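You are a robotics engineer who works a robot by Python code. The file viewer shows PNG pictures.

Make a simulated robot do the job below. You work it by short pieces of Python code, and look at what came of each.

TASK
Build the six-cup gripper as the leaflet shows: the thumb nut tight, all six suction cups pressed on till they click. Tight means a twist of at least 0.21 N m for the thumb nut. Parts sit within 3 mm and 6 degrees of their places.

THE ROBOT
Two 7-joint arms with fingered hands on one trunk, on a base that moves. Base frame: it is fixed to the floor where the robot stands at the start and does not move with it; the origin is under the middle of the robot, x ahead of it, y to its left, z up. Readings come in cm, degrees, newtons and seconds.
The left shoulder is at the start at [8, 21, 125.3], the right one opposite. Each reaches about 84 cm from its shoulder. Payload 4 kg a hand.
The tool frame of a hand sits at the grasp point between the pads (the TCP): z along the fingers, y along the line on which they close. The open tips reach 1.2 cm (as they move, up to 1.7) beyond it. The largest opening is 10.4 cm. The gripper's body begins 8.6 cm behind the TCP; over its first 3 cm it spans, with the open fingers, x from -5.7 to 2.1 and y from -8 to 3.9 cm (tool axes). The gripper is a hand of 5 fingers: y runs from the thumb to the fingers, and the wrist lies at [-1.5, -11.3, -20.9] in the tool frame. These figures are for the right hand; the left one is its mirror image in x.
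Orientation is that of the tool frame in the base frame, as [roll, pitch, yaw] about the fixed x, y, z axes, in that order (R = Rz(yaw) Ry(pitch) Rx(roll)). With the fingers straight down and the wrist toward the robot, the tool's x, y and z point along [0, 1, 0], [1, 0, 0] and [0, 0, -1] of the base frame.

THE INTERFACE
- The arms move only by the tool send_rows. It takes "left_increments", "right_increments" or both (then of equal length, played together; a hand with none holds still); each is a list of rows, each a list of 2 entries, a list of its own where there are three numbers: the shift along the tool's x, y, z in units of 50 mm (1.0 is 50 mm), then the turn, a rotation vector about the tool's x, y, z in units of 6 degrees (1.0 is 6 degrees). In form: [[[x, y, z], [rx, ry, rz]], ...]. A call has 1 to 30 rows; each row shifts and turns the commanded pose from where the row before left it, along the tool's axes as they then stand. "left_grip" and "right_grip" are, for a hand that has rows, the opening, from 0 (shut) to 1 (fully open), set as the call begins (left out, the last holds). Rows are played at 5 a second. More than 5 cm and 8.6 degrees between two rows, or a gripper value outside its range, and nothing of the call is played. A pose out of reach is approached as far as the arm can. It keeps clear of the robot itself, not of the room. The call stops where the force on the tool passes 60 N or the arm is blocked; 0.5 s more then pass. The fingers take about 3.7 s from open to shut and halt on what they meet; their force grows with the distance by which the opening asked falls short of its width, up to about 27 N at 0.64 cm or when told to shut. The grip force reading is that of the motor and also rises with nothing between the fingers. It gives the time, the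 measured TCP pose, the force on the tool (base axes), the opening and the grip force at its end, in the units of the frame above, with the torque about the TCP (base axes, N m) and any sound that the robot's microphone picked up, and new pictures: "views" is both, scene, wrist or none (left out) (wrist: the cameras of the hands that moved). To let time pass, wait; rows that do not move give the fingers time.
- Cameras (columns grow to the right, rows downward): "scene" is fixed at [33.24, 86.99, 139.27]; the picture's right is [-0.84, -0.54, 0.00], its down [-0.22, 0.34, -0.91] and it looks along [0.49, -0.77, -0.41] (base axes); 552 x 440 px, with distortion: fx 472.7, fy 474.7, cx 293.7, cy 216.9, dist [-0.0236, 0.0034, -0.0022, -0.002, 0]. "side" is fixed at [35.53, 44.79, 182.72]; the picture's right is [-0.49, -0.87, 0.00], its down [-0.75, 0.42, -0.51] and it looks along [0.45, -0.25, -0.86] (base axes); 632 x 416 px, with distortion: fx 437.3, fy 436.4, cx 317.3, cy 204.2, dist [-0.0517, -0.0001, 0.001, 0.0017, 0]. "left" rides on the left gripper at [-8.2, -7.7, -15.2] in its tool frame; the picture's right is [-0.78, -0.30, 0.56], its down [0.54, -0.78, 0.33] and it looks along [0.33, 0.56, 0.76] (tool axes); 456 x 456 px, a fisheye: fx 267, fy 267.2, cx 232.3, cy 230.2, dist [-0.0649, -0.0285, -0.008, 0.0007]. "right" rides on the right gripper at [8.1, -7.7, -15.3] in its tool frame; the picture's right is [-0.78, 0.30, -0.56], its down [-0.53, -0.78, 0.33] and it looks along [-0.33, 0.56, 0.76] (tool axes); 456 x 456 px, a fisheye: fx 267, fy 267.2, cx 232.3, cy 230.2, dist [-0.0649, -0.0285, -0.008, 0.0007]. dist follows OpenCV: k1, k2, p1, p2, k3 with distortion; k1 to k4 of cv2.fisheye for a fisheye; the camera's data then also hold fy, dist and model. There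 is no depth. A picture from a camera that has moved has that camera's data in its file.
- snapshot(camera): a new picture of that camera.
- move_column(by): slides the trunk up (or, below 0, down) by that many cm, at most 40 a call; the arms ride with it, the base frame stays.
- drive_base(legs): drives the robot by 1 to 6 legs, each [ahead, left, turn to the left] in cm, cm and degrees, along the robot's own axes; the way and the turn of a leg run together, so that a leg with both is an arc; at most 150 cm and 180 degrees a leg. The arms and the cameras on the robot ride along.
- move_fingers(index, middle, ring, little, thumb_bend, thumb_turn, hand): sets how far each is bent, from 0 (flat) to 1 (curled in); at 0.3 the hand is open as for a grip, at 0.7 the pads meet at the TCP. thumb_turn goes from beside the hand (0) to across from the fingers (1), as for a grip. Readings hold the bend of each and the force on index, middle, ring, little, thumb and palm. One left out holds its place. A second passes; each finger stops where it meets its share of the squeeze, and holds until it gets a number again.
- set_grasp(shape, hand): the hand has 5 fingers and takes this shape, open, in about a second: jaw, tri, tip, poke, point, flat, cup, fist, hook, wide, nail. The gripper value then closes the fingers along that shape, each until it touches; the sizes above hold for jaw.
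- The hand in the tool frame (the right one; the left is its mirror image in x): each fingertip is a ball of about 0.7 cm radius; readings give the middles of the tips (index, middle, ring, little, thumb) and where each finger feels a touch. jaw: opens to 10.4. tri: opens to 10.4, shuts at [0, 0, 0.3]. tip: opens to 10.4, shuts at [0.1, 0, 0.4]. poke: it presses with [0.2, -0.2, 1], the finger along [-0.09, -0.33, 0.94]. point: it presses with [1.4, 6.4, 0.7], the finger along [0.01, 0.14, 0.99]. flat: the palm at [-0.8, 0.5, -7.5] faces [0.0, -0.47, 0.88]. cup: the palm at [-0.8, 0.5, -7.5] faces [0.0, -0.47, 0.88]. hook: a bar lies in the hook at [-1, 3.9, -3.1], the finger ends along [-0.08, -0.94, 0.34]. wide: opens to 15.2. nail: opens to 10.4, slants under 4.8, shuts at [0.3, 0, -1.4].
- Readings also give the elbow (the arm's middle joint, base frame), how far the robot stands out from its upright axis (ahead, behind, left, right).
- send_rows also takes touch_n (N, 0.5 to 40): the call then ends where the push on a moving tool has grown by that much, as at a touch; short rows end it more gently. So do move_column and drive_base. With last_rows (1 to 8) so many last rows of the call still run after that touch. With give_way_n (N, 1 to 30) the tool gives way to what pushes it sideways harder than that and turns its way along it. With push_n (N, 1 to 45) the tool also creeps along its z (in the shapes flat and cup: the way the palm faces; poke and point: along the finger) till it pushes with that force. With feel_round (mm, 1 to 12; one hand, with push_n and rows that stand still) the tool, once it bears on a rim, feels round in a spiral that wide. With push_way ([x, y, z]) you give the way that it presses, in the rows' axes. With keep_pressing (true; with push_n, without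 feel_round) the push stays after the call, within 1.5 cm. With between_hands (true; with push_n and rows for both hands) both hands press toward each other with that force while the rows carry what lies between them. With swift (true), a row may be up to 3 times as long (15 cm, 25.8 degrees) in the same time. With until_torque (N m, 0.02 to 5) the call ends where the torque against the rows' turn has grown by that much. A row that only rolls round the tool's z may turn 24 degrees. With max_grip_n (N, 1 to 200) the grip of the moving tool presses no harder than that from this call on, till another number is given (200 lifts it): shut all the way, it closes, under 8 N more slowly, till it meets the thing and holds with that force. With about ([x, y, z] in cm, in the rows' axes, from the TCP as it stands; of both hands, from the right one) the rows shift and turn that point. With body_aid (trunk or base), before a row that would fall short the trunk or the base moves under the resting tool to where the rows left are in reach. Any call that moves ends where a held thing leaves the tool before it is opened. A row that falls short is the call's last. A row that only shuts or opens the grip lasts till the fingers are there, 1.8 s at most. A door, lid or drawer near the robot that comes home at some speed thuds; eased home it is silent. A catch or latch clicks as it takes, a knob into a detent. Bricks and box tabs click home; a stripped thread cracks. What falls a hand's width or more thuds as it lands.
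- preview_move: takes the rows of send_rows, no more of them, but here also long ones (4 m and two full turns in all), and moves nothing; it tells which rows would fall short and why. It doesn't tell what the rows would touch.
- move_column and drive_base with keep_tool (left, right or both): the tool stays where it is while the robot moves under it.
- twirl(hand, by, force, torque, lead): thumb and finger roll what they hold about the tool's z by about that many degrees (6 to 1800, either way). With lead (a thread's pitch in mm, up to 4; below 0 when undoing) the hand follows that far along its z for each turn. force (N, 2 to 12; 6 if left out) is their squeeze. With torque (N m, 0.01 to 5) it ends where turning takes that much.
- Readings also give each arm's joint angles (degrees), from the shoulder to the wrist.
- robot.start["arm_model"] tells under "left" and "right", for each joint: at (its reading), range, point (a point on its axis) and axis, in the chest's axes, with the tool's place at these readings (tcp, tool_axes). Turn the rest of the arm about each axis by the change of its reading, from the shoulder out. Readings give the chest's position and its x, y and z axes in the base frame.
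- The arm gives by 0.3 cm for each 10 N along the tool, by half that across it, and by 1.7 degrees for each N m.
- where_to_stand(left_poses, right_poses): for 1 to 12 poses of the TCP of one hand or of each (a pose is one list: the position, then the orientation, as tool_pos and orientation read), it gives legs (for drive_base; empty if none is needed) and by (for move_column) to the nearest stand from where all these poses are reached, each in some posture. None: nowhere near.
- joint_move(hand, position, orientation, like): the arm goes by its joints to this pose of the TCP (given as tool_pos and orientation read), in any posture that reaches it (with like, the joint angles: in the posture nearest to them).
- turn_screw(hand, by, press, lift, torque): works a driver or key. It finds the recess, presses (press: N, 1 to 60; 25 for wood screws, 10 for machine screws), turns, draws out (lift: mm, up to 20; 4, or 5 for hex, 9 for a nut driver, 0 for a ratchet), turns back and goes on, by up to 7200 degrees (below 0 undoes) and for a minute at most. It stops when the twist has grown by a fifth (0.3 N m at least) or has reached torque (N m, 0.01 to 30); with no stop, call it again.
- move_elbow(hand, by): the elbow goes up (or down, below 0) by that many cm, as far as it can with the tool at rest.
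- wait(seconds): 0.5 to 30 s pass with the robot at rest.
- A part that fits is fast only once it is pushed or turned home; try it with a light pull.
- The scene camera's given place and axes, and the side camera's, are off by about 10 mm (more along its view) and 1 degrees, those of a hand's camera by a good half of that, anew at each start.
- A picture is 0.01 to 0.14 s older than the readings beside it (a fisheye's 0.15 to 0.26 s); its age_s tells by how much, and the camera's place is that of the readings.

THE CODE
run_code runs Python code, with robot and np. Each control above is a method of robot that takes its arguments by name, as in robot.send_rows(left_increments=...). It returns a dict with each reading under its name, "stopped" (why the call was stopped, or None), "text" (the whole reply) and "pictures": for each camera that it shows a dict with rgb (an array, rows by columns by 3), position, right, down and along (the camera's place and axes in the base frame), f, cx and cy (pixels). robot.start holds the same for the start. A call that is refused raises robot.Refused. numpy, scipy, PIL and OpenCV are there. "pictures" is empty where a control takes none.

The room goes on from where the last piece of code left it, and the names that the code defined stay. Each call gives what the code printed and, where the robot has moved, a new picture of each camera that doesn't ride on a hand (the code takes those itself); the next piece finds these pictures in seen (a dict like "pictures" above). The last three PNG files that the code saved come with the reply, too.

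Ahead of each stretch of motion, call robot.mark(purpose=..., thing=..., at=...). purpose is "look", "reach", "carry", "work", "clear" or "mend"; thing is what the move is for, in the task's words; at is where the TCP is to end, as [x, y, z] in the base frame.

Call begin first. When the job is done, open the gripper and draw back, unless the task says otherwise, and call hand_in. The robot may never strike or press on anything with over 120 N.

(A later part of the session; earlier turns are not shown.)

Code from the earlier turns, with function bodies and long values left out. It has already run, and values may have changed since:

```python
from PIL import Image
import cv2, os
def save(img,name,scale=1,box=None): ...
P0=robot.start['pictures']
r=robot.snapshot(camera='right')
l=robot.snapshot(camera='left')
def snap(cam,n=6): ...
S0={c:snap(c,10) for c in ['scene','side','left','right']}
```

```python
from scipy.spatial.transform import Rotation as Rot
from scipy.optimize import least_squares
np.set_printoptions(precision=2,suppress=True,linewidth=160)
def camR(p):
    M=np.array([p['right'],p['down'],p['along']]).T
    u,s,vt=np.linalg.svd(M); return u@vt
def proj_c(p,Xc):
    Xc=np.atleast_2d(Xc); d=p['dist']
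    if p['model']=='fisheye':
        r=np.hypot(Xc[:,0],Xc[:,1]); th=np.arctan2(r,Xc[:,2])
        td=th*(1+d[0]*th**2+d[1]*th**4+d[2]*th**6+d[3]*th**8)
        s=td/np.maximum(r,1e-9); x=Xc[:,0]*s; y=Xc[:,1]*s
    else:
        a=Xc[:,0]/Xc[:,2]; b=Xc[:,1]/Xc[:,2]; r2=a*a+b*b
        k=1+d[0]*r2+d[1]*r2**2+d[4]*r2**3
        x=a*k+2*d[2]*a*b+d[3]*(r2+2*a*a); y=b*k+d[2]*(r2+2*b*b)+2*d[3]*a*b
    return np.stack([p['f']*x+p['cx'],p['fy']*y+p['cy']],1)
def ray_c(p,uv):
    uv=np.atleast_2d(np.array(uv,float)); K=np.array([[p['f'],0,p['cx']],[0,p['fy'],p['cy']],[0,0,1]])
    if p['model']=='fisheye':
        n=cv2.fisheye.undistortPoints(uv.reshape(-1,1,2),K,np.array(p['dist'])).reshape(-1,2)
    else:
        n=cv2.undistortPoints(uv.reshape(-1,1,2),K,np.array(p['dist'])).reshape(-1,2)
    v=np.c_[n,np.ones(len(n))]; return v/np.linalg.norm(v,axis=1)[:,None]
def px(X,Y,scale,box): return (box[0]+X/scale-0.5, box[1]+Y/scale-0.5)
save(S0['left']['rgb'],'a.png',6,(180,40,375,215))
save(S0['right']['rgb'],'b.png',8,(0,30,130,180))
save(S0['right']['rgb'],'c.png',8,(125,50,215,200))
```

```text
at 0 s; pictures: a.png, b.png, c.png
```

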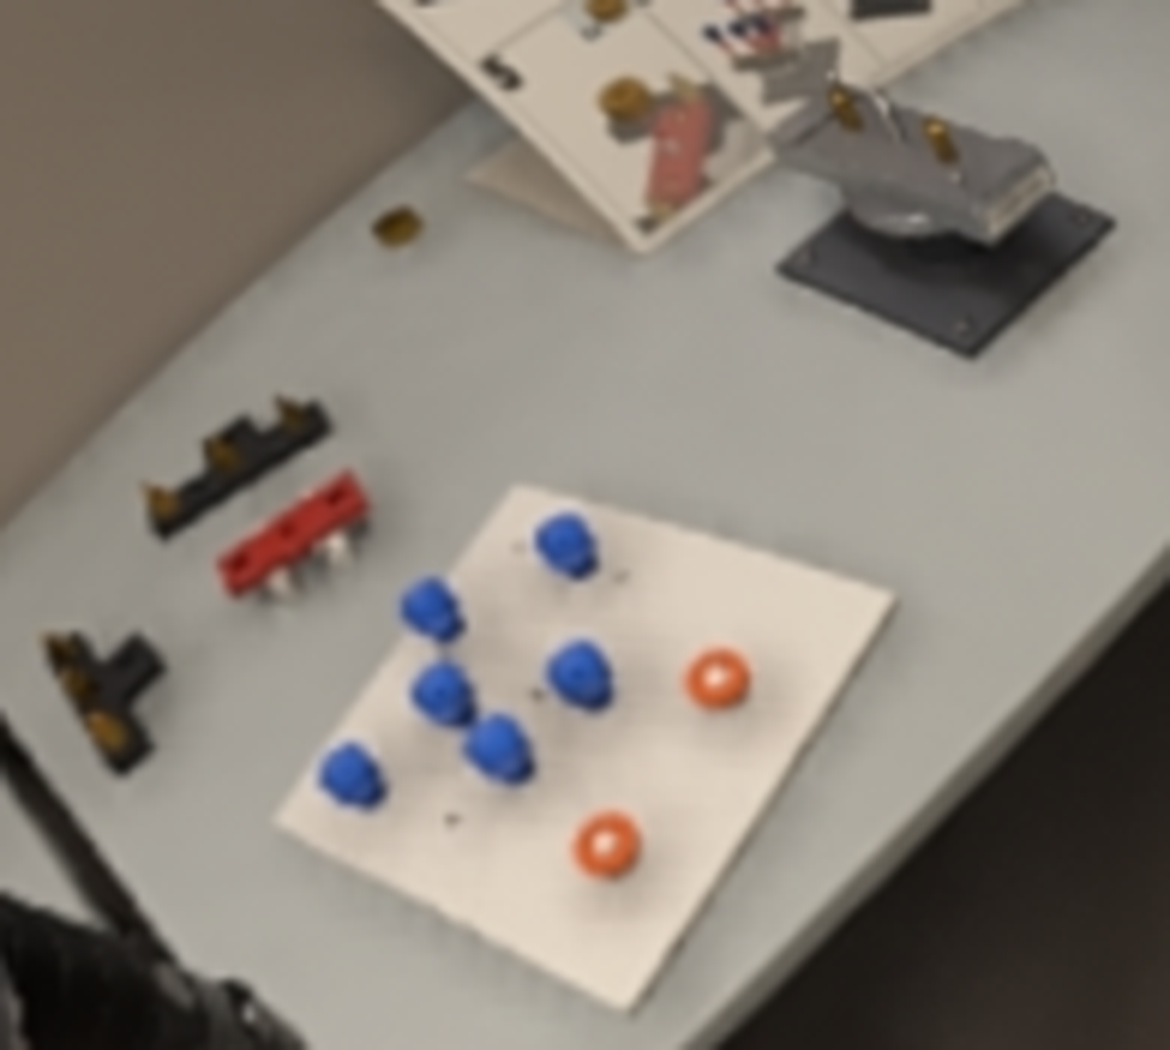

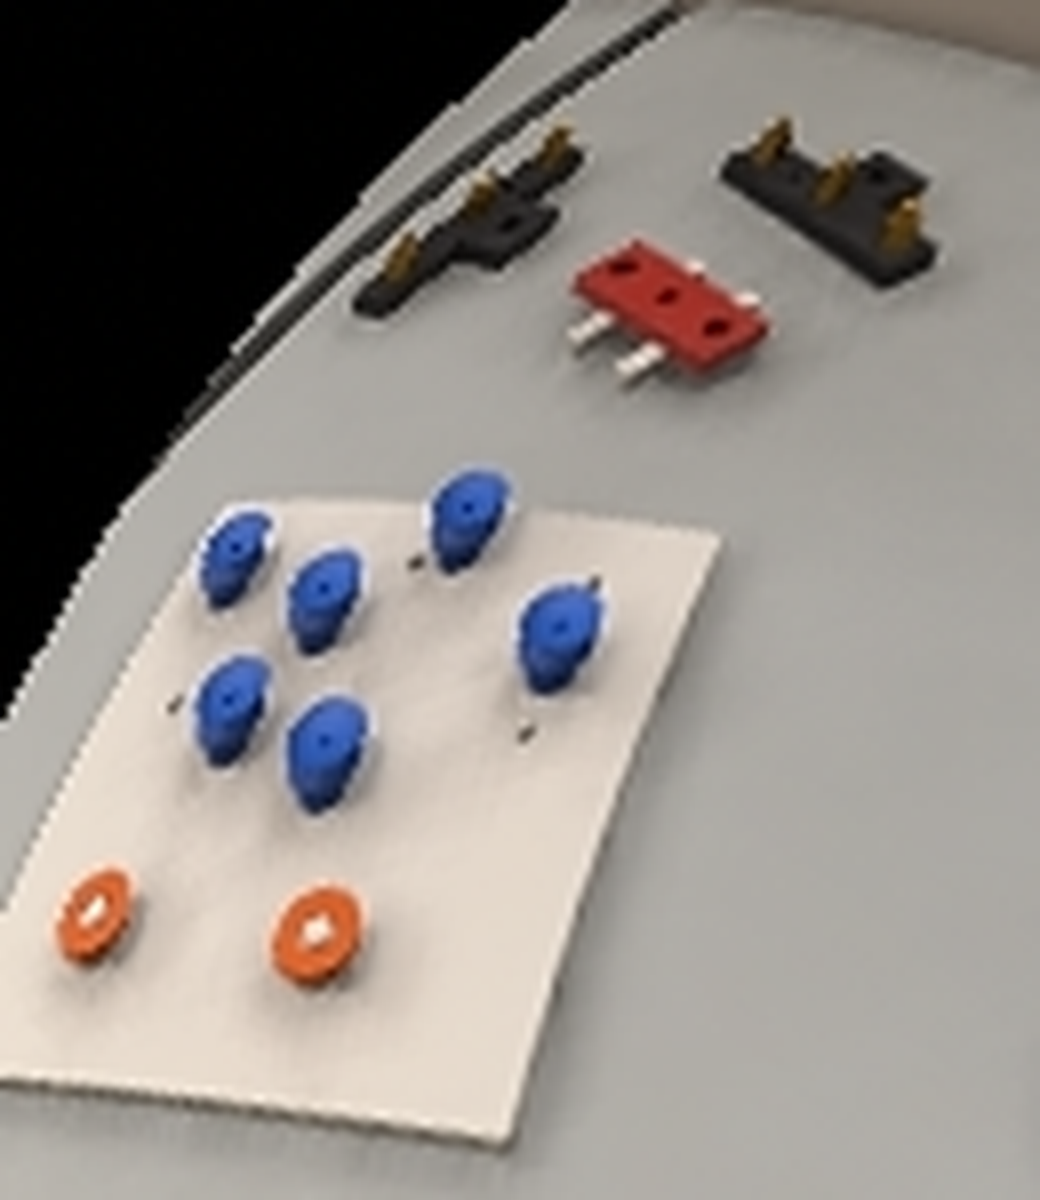

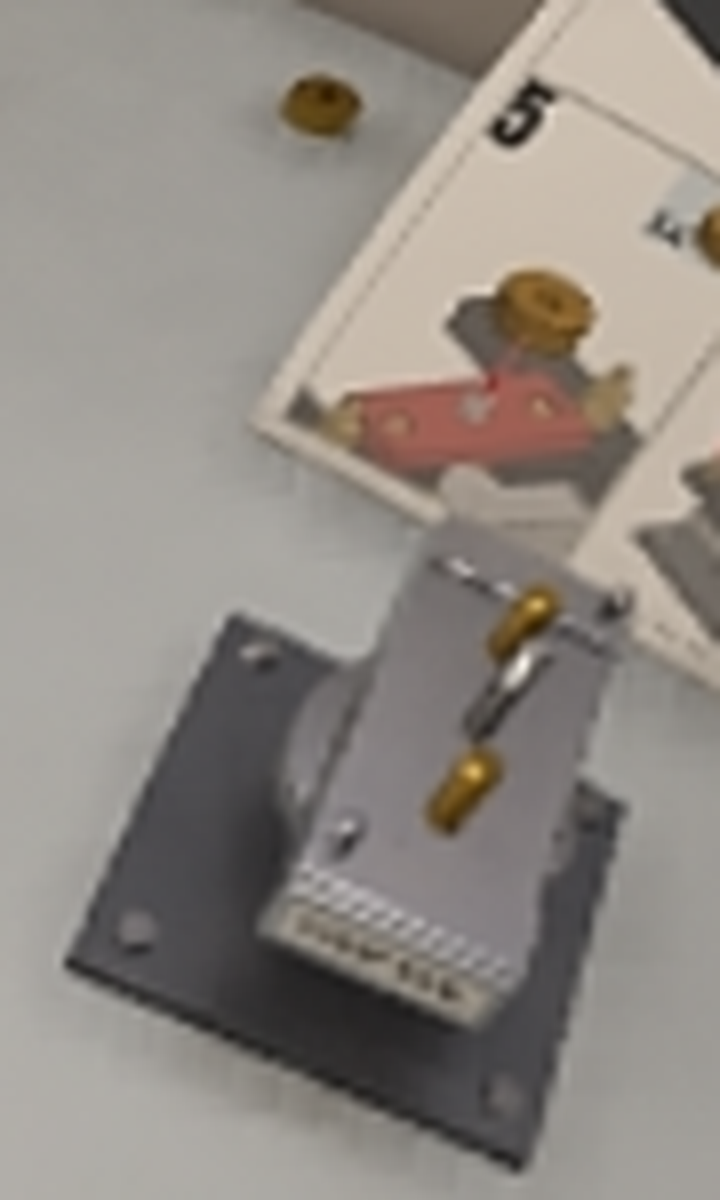

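```python
VIEWS={'scene0':('scene',S0['scene']),'side0':('side',S0['side']),'left0':('left',S0['left']),'right0':('right',S0['right'])}
OBS=[]  # view, name, uv, sigma
def addobs(view,scale,box,d,sig=0.4):
    global OBS
    for k,(X,Y) in d.items():
        OBS=[o for o in OBS if not(o[0]==view and o[1]==k)]
        OBS.append((view,k,np.array(px(X,Y,scale,box)),sig))
addobs('side0',6,(220,135),dict(cA=(415,597),cB=(254,637),cC=(273,751),cD=(433,767),cE=(340,832),cF=(161,823),s1=(575,799),s2=(456,962),t1=(339,484),t2=(752,736),t3=(468,1139),t4=(39,845),f1=(659,267),f2=(862,446),f3=(1066,284),pF=(828,113),stud=(882,145),pN=(931,200)))
addobs('scene0',8,(185,285),dict(cA=(525,149),cB=(292,264),cC=(421,373),cD=(697,306),cE=(608,424),cF=(290,513),s1=(944,285),s2=(912,514),t1=(286,127),t2=(1129,179),t3=(1090,760),t4=(48,682)))
addobs('right0',8,(0,30),dict(cA=(561,627),cB=(467,508),cC=(324,588),cD=(325,741),cE=(230,699),cF=(235,548),s1=(318,930),s2=(95,910),t1=(721,533),t2=(511,1138),r1=(716,327),r2=(668,296),r3=(623,267),aH=(877,175),bH=(511,222)))
addobs('left0',6,(180,40),dict(cA=(564,543),cB=(429,608),cC=(441,692),cD=(578,674),cE=(497,748),cF=(350,774),s1=(715,677),s2=(604,842),t1=(516,485),t2=(895,596),t3=(626,1008),t4=(274,820),f1=(778,266),f2=(972,350),f3=(1114,220),r1=(337,497),r2=(290,529),r3=(243,560)),0.6)
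addobs('scene0',7,(50,240),dict(r1=(837,449),r2=(749,498),r3=(656,551),a1=(626,303),a2=(486,367),a3=(337,436),aH=(447,393),ah=(425,461),b1=(169,675),b2=(305,727),b3=(448,781),bH=(400,731),bh=(248,768),nut=(660,82)))
addobs('side0',8,(150,120),dict(r1=(712,693),r2=(624,729),r3=(534,763),a1=(617,472),a2=(484,510),a3=(351,549),aH=(475,483),ah=(430,558),bH=(302,877),bh=(197,869),b1=(149,790),b2=(215,895),b3=(283,1000),nut=(794,111)))
addobs('scene0',13,(255,205),dict(f1=(68,730),f2=(762,858),f3=(962,535),pF=(377,170),stud=(535,137),pN=(695,215)))
addobs('right0',8,(125,50),dict(nut=(325,93),f1=(230,612),f2=(66,960),f3=(523,1163),pF=(541,602),stud=(535,655),pN=(480,767)))
CAMS=['scene','side','left','right']
CORR={c:np.zeros(6) for c in CAMS}
PRI={'scene':(1.0,1.0),'side':(1.0,1.0),'left':(0.55,0.55),'right':(0.55,0.55)}
def campose(cam,p,corr=None):
    c=CORR[cam] if corr is None else corr
    R=camR(p); return np.array(p['position'])+R@c[:3], R@Rot.from_rotvec(np.radians(c[3:])).as_matrix()
def project(cam,p,X,corr=None):
    o,R=campose(cam,p,corr); return proj_c(p,(np.atleast_2d(X)-o)@R)
def ray(cam,p,uv):
    o,R=campose(cam,p); return o,(ray_c(p,uv)@R.T)
def onz(cam,p,uv,z):
    o,d=ray(cam,p,uv); X=o+d*((z-o[2])/d[:,2])[:,None]; return X[0] if len(X)==1 else X
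def tri(name):
    A=np.zeros((3,3));b=np.zeros(3)
    for v,k,uv,s in OBS:
        if k==name:
            o,d=ray(*VIEWS[v],uv); d=d[0]; M=np.eye(3)-np.outer(d,d); A+=M; b+=M@o
    return np.linalg.solve(A,b)
PTS={}
EXTRA=[]  # functions of (pts,corr) -> residual list
def BA(verbose=True):
    global PTS
    names=sorted({o[1] for o in OBS if sum(q[1]==o[1] for q in OBS)>=2})
    x0=np.r_[np.concatenate([CORR[c] for c in CAMS]),np.concatenate([tri(n) for n in names])]
    byview={v:[o for o in OBS if o[0]==v and o[1] in names] for v in VIEWS}
    def unpack(x): return {c:x[6*i:6*i+6] for i,c in enumerate(CAMS)},{n:x[24+3*i:27+3*i] for i,n in enumerate(names)}
    def f(x):
        co,pt=unpack(x); r=[]
        for v,os_ in byview.items():
            if not os_: continue
            cam,p=VIEWS[v]
            uv=project(cam,p,np.array([pt[o[1]] for o in os_]),co[cam])
            r.append(((uv-np.array([o[2] for o in os_]))/np.array([o[3] for o in os_])[:,None]).ravel())
        for c in CAMS:
            r.append(co[c][:3]/PRI[c][0]*1.5); r.append(co[c][3:]/PRI[c][1]*1.5)
        for e in EXTRA: r.append(np.atleast_1d(e(pt,co)).ravel())
        return np.concatenate(r)
    s=least_squares(f,x0,loss='soft_l1',f_scale=2)
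    co,PTS=unpack(s.x); CORR.update(co)
    C=np.linalg.inv(s.jac.T@s.jac); sd=np.sqrt(np.diag(C))
    if verbose:
        for i,c in enumerate(CAMS): print(c,CORR[c],sd[6*i:6*i+6])
        for i,n in enumerate(names):
            print(n,PTS[n],sd[24+3*i:27+3*i],' '.join('%s:%.1f'%(o[0],np.linalg.norm(project(*VIEWS[o[0]],PTS[n])[0]-o[2])) for o in OBS if o[1]==n))
def samez(ns,sig): return lambda pt,co:(np.array([pt[n][2] for n in ns])-np.mean([pt[n][2] for n in ns]))/sig
EXTRA=[samez(['cA','cB','cC','cD','cE','cF'],0.03),samez(['t1','t2','t3','t4'],0.03),samez(['f1','f2','f3'],0.03),samez(['r1','r2','r3'],0.03),samez(['aH','ah','bH','bh'],0.03),samez(['a1','a2','a3','b1','b2','b3'],0.03),samez(['s1','s2'],0.03),samez(['pF','pN'],0.03)]
BA()
```

```text
scene [-0.56  0.89  1.03  0.3   0.39 -0.08] [0.44 0.42 0.55 0.18 0.26 0.19]
side [ 0.52  0.1  -0.42  0.05 -0.23  0.2 ] [0.48 0.47 0.48 0.28 0.27 0.23]
left [-0.07  0.07 -0.44 -0.11  0.09 -0.21] [0.29 0.29 0.32 0.26 0.24 0.23]
right [-0.11 -0.21  0.12 -0.33  0.14 -0.24] [0.31 0.29 0.31 0.23 0.25 0.22]
a1 [104.32  34.24  87.27] [0.71 0.4  0.56] scene0:0.3 side0:0.5
a2 [105.01  38.67  87.27] [0.72 0.41 0.56] scene0:0.1 side0:0.2
a3 [105.66  43.1   87.27] [0.72 0.42 0.56] scene0:0.2 side0:0.2
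aH [107.63  38.32  85.27] [0.75 0.42 0.58] right0:0.1 scene0:0.1 side0:0.2
ah [105.43  40.83  85.26] [0.73 0.42 0.58] scene0:0.3 side0:0.3
b1 [100.26  51.94  87.27] [0.67 0.45 0.56] scene0:0.0 side0:0.0
b2 [95.76 51.38 87.28] [0.63 0.43 0.55] scene0:0.3 side0:0.3
b3 [91.31 50.79 87.28] [0.59 0.42 0.55] scene0:0.3 side0:0.4
bH [96.2  48.79 85.27] [0.64 0.42 0.57] right0:0.2 scene0:0.1 side0:0.2
bh [98.1  51.69 85.27] [0.66 0.44 0.58] scene0:0.0 side0:0.0
cA [81.56 27.23 86.84] [0.5  0.34 0.53] side0:0.2 scene0:0.1 right0:0.2 left0:0.6
cB [83.16 33.81 86.84] [0.52 0.35 0.53] side0:0.1 scene0:0.1 right0:0.0 left0:0.3
cC [78.23 35.32 86.84] [0.48 0.34 0.53] side0:0.0 scene0:0.0 right0:0.1 left0:0.0
cD [74.54 30.1  86.84] [0.45 0.33 0.53] side0:0.2 scene0:0.1 right0:0.2 left0:0.4
cE [73.79 34.52 86.84] [0.44 0.33 0.53] side0:0.2 scene0:0.1 right0:0.1 left0:0.3
cF [77.57 40.45 86.84] [0.47 0.35 0.53] side0:0.3 scene0:0.2 right0:0.0 left0:0.3
f1 [92.44  9.41 84.44] [0.63 0.39 0.58] side0:0.4 left0:0.3 scene0:0.0 right0:0.4
f2 [79.74  6.5  84.44] [0.52 0.37 0.58] side0:0.3 left0:0.6 scene0:0.2 right0:0.2
f3 [82.6  -6.1  84.44] [0.56 0.46 0.58] side0:0.3 left0:0.6 scene0:0.3 right0:0.2
nut [116.94  22.22  85.55] [0.86 0.43 0.6 ] scene0:0.1 side0:0.1 right0:0.1
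pF [90.54  2.22 93.17] [0.6  0.4  0.51] side0:0.4 scene0:0.1 right0:0.2
pN [84.58  0.9  93.17] [0.55 0.4  0.51] side0:0.1 scene0:0.3 right0:0.3
r1 [95.56 34.75 85.84] [0.63 0.38 0.56] right0:0.1 left0:0.1 scene0:0.2 side0:0.4
r2 [95.78 37.74 85.84] [0.63 0.38 0.56] right0:0.1 left0:0.1 scene0:0.1 side0:0.1
r3 [96.03 40.75 85.84] [0.63 0.39 0.56] right0:0.2 left0:0.6 scene0:0.1 side0:0.2
s1 [70.75 25.73 86.25] [0.42 0.32 0.53] side0:0.2 scene0:0.1 right0:0.1 left0:0.3
s2 [67.12 32.93 86.26] [0.4  0.32 0.53] side0:0.1 scene0:0.2 right0:0.2 left0:0.0
stud [87.53  1.54 94.22] [0.57 0.4  0.5 ] side0:0.4 scene0:0.2 right0:0.2
t1 [89.14 27.25 84.68] [0.57 0.35 0.55] side0:0.2 scene0:0.1 right0:0.4 left0:0.3
t2 [70.34 17.71 84.67] [0.43 0.33 0.55] side0:0.3 scene0:0.2 right0:0.5 left0:0.2
t3 [61.3  35.59 84.67] [0.37 0.32 0.55] side0:0.0 scene0:0.3 left0:0.9
t4 [80.12 45.11 84.68] [0.5  0.38 0.55] side0:0.1 scene0:0.1 left0:0.6
at 0 s; pictures: none, as the robot has not moved
```

```python
from PIL import ImageDraw
def ortho(cam,p,xr,yr,z,ppc=8,grid=10,marks=None):
    # top view: image up = +x, image left = +y
    xs=np.arange(xr[1],xr[0],-1/ppc); ys=np.arange(yr[1],yr[0],-1/ppc)
    X,Y=np.meshgrid(xs,ys,indexing='ij')
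    uv=project(cam,p,np.c_[X.ravel(),Y.ravel(),np.full(X.size,z)]).astype(np.float32).reshape(X.shape+(2,))
    im=Image.fromarray(cv2.remap(p['rgb'],uv[...,0],uv[...,1],cv2.INTER_CUBIC))
    d=ImageDraw.Draw(im,'RGBA')
    if grid:
        for x in np.arange(np.ceil(xr[0]/grid)*grid,xr[1],grid):
            d.line([(0,(xr[1]-x)*ppc),(im.width,(xr[1]-x)*ppc)],fill=(0,255,0,70)); d.text((2,(xr[1]-x)*ppc),'x%g'%x,fill=(255,255,0))
        for y in np.arange(np.ceil(yr[0]/grid)*grid,yr[1],grid):
            d.line([((yr[1]-y)*ppc,0),((yr[1]-y)*ppc,im.height)],fill=(0,255,0,70)); d.text(((yr[1]-y)*ppc,2),'y%g'%y,fill=(255,255,0))
    for m in (marks or []):
        u,v=(yr[1]-m[1])*ppc,(xr[1]-m[0])*ppc; rr=(m[2] if len(m)>2 else 0.1)*ppc
        d.ellipse([u-rr,v-rr,u+rr,v+rr],outline=(0,255,255,200))
    return im
ortho('side',S0['side'],(35,140),(-60,90),84.0,8).save('a.png')
addobs('scene0',6,(150,100),dict(L1=(57,258),L2=(603,57),L3=(878,600),L4=(449,960),L5=(48,874)))
addobs('side0',6,(255,0),dict(L1=(48,376),L3=(950,588),L4=(293,996),L5=(57,752)))
addobs('right0',5,(125,0),dict(L1=(514,65),L2=(1127,531),L3=(810,912),L4=(157,517)))
BA(False)
for n in ['L1','L2','L3','L4','L5']: print(n,PTS[n])
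# leaflet rectified
def rect(cam,p,W=1400,H=1000):
    a,b,d=PTS['L1'],PTS['L2'],PTS['L4']
    U,V=np.meshgrid(np.linspace(0,1,W),np.linspace(0,1,H))
    X=a+U.reshape(-1,1)*(b-a)+V.reshape(-1,1)*(d-a)
    uv=project(cam,p,X).astype(np.float32).reshape(H,W,2)
    return cv2.remap(p['rgb'],uv[...,0],uv[...,1],cv2.INTER_LANCZOS4)
save(rect('right',S0['right']),'b.png'); save(rect('side',S0['side']),'c.png')
```

```text
L1 [114.57  15.8  110.7 ]
L2 [121.05 -26.08 110.68]
L3 [106.01 -28.1   84.45]
L4 [99.58 13.46 84.49]
L5 [118.44  16.62  84.39]
at 0 s; pictures: a.png, b.png, c.png
```

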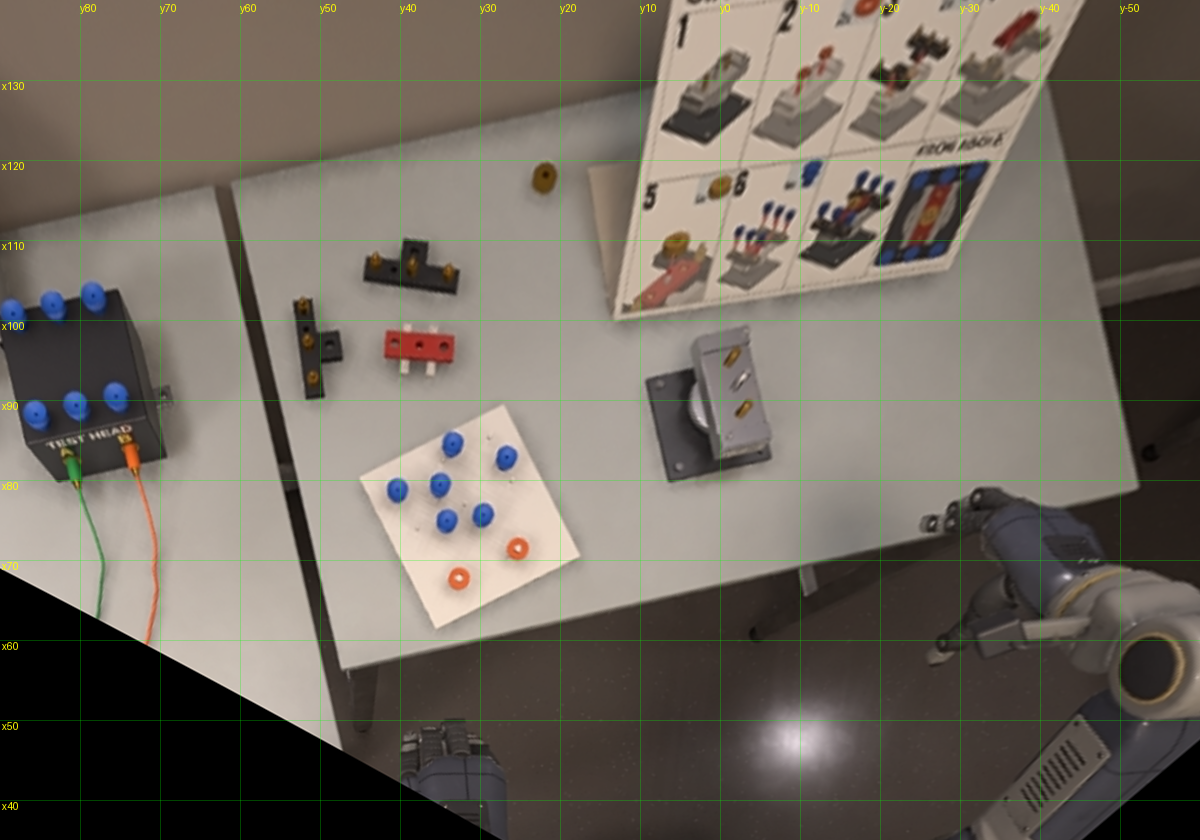

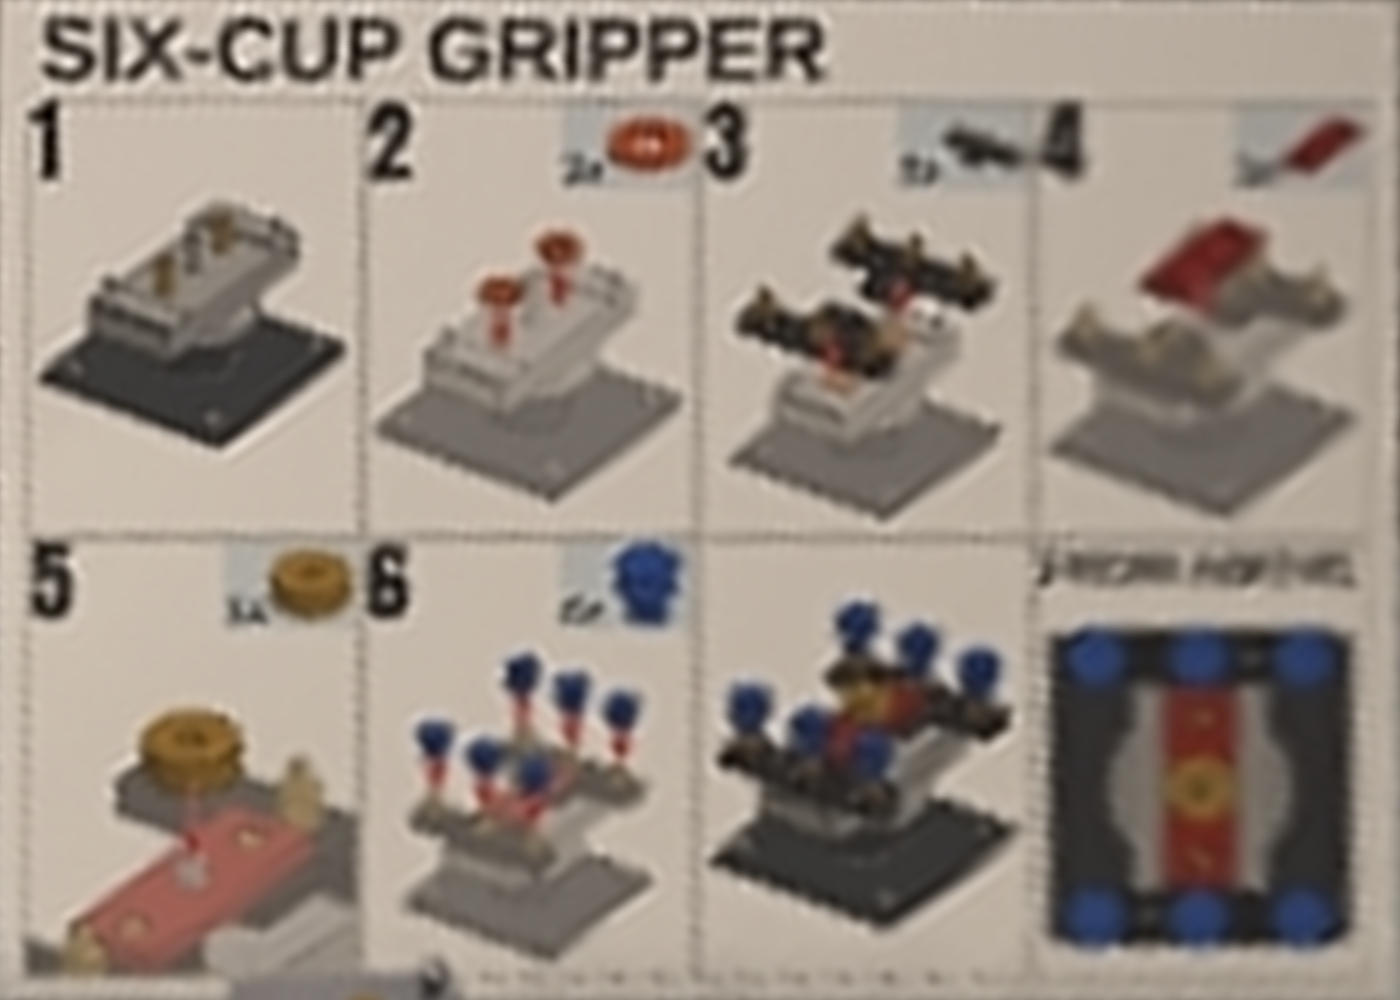

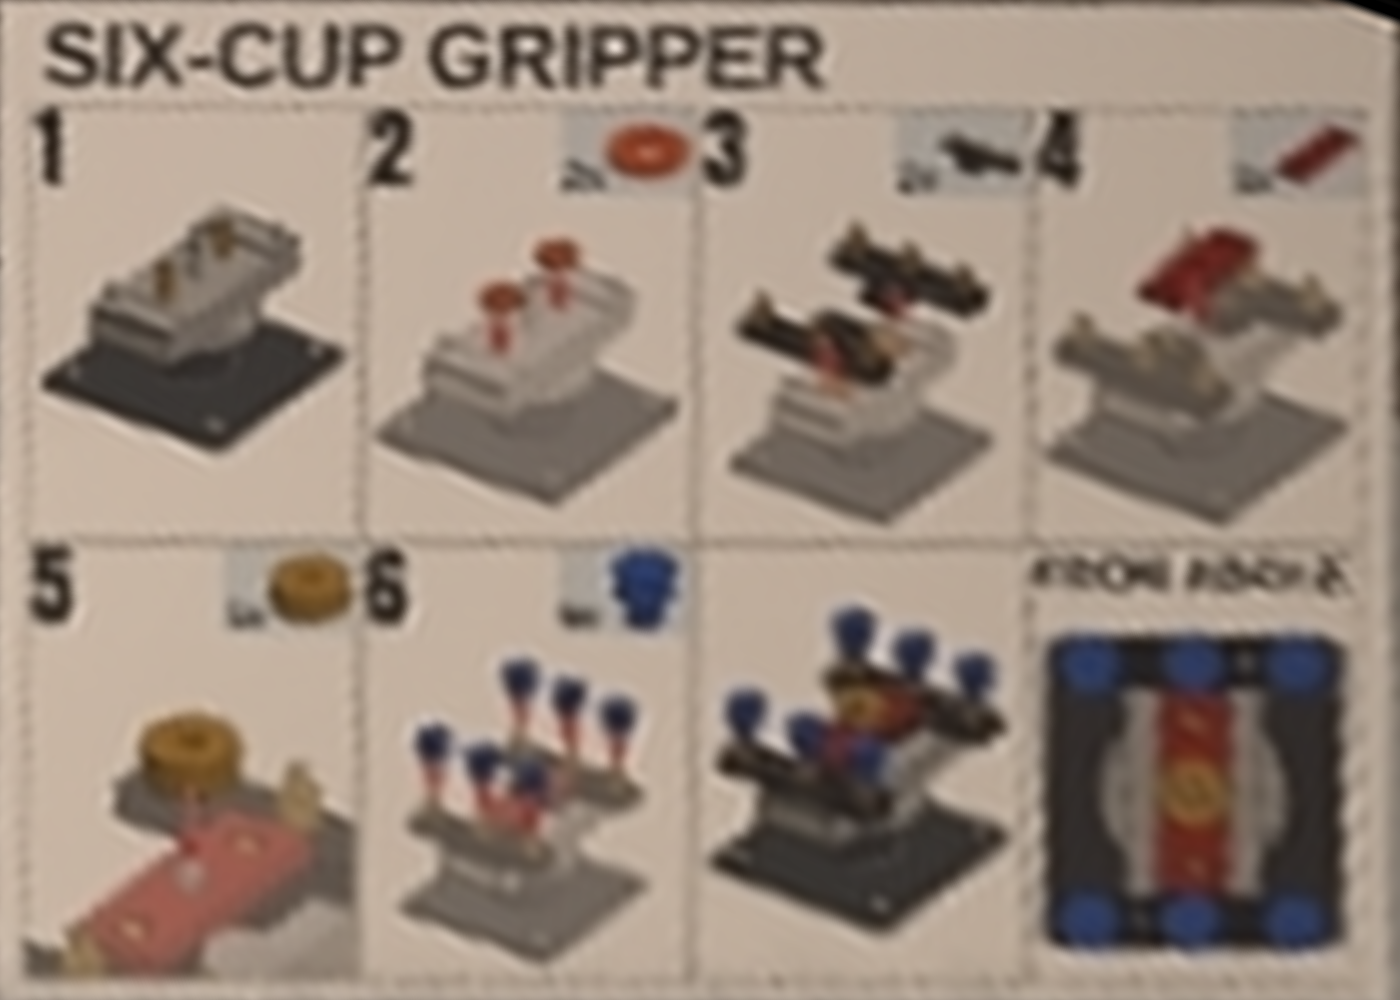

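```python
def gam(im,g=0.6): return (255*(im/255.)**g).astype(np.uint8)
save(gam(S0['left']['rgb']),'a.png',2.5)
save(gam(S0['right']['rgb']),'b.png',2.5)
save(gam(S0['scene']['rgb']),'c.png',2.2)
AM=robot.start['arm_model']
def FKc(hand,q):
    m=AM[hand]; R=np.eye(3); t=np.zeros(3); pts=[];axs=[]
    for i in range(7):
        a=np.array(m['axis'][i]); a=a/np.linalg.norm(a); p=np.array(m['point'][i])
        pts.append(R@p+t); axs.append(R@a)
        Ri=Rot.from_rotvec(a*np.radians(q[i]-m['at'][i])).as_matrix()
        t=R@(p-Ri@p)+t; R=R@Ri
    return R@np.array(m['tcp'])+t, R@np.array(m['tool_axes']).T, np.array(pts), np.array(axs)
for h in ['left','right']:
    p,R,pts,axs=FKc(h,np.zeros(7)); print(h,p,'\n',R,'\n',pts,'\n',axs)
def ori(yaw): return [180,0,90+yaw]
for nm,ps in dict(nut=[[117,22.2,85.3]+ori(-40)],all=[[117,22.2,85.3]+ori(-40),[67,33,86]+ori(-40),[84.5,1,92]+ori(-40)],seals=[[67,33,86]+ori(0),[90.5,2,92]+ori(0)],barB=[[96,51,86]+ori(97),[93,3,93]+ori(13)]).items():
    print(nm,robot.where_to_stand(left_poses=ps)['text'])
```

```text
left [  4.4   19.45 -83.49] 
 [[-0.   0.8 -0.6]
 [ 1.   0.   0. ]
 [ 0.  -0.6 -0.8]] 
 [[  7.68  20.82   7.06]
 [  7.7   20.83   0.06]
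 [  7.72  20.85  -8.94]
 [  5.78  20.88 -29.95]
 [  7.8   20.89 -39.55]
 [  7.86  20.93 -59.94]
 [  7.88  20.93 -66.95]] 
 [[-0. -0.  1.]
 [-0. -1. -0.]
 [-0. -0.  1.]
 [-0. -1. -0.]
 [-0. -0.  1.]
 [ 0. -1. -0.]
 [-0. -0.  1.]]
right [  4.37 -19.56 -83.54] 
 [[-0.   0.8 -0.6]
 [ 1.   0.   0. ]
 [ 0.  -0.6 -0.8]] 
 [[  7.68 -21.18   7.  ]
 [  7.7  -21.17  -0.  ]
 [  7.72 -21.16  -9.  ]
 [  5.77 -21.13 -30.  ]
 [  7.79 -21.12 -39.59]
 [  7.84 -21.09 -60.  ]
 [  7.87 -21.09 -67.  ]] 
 [[ 0.  0. -1.]
 [ 0. -1. -0.]
 [ 0.  0. -1.]
 [ 0. -1. -0.]
 [ 0.  0. -1.]
 [ 0. -1. -0.]
 [ 0.  0. -1.]]
nut legs: [[60.0, 0.0, 0.0]]
by: 0.0
all legs: [[60.0, 0.0, 0.0]]
by: 0.0
seals legs: [[30.0, 0.0, 0.0]]
by: 0.0
barB legs: [[45.0, 0.0, 0.0]]
by: -10.0
at 0 s; pictures: scene, side, a.png, b.png, c.png
```

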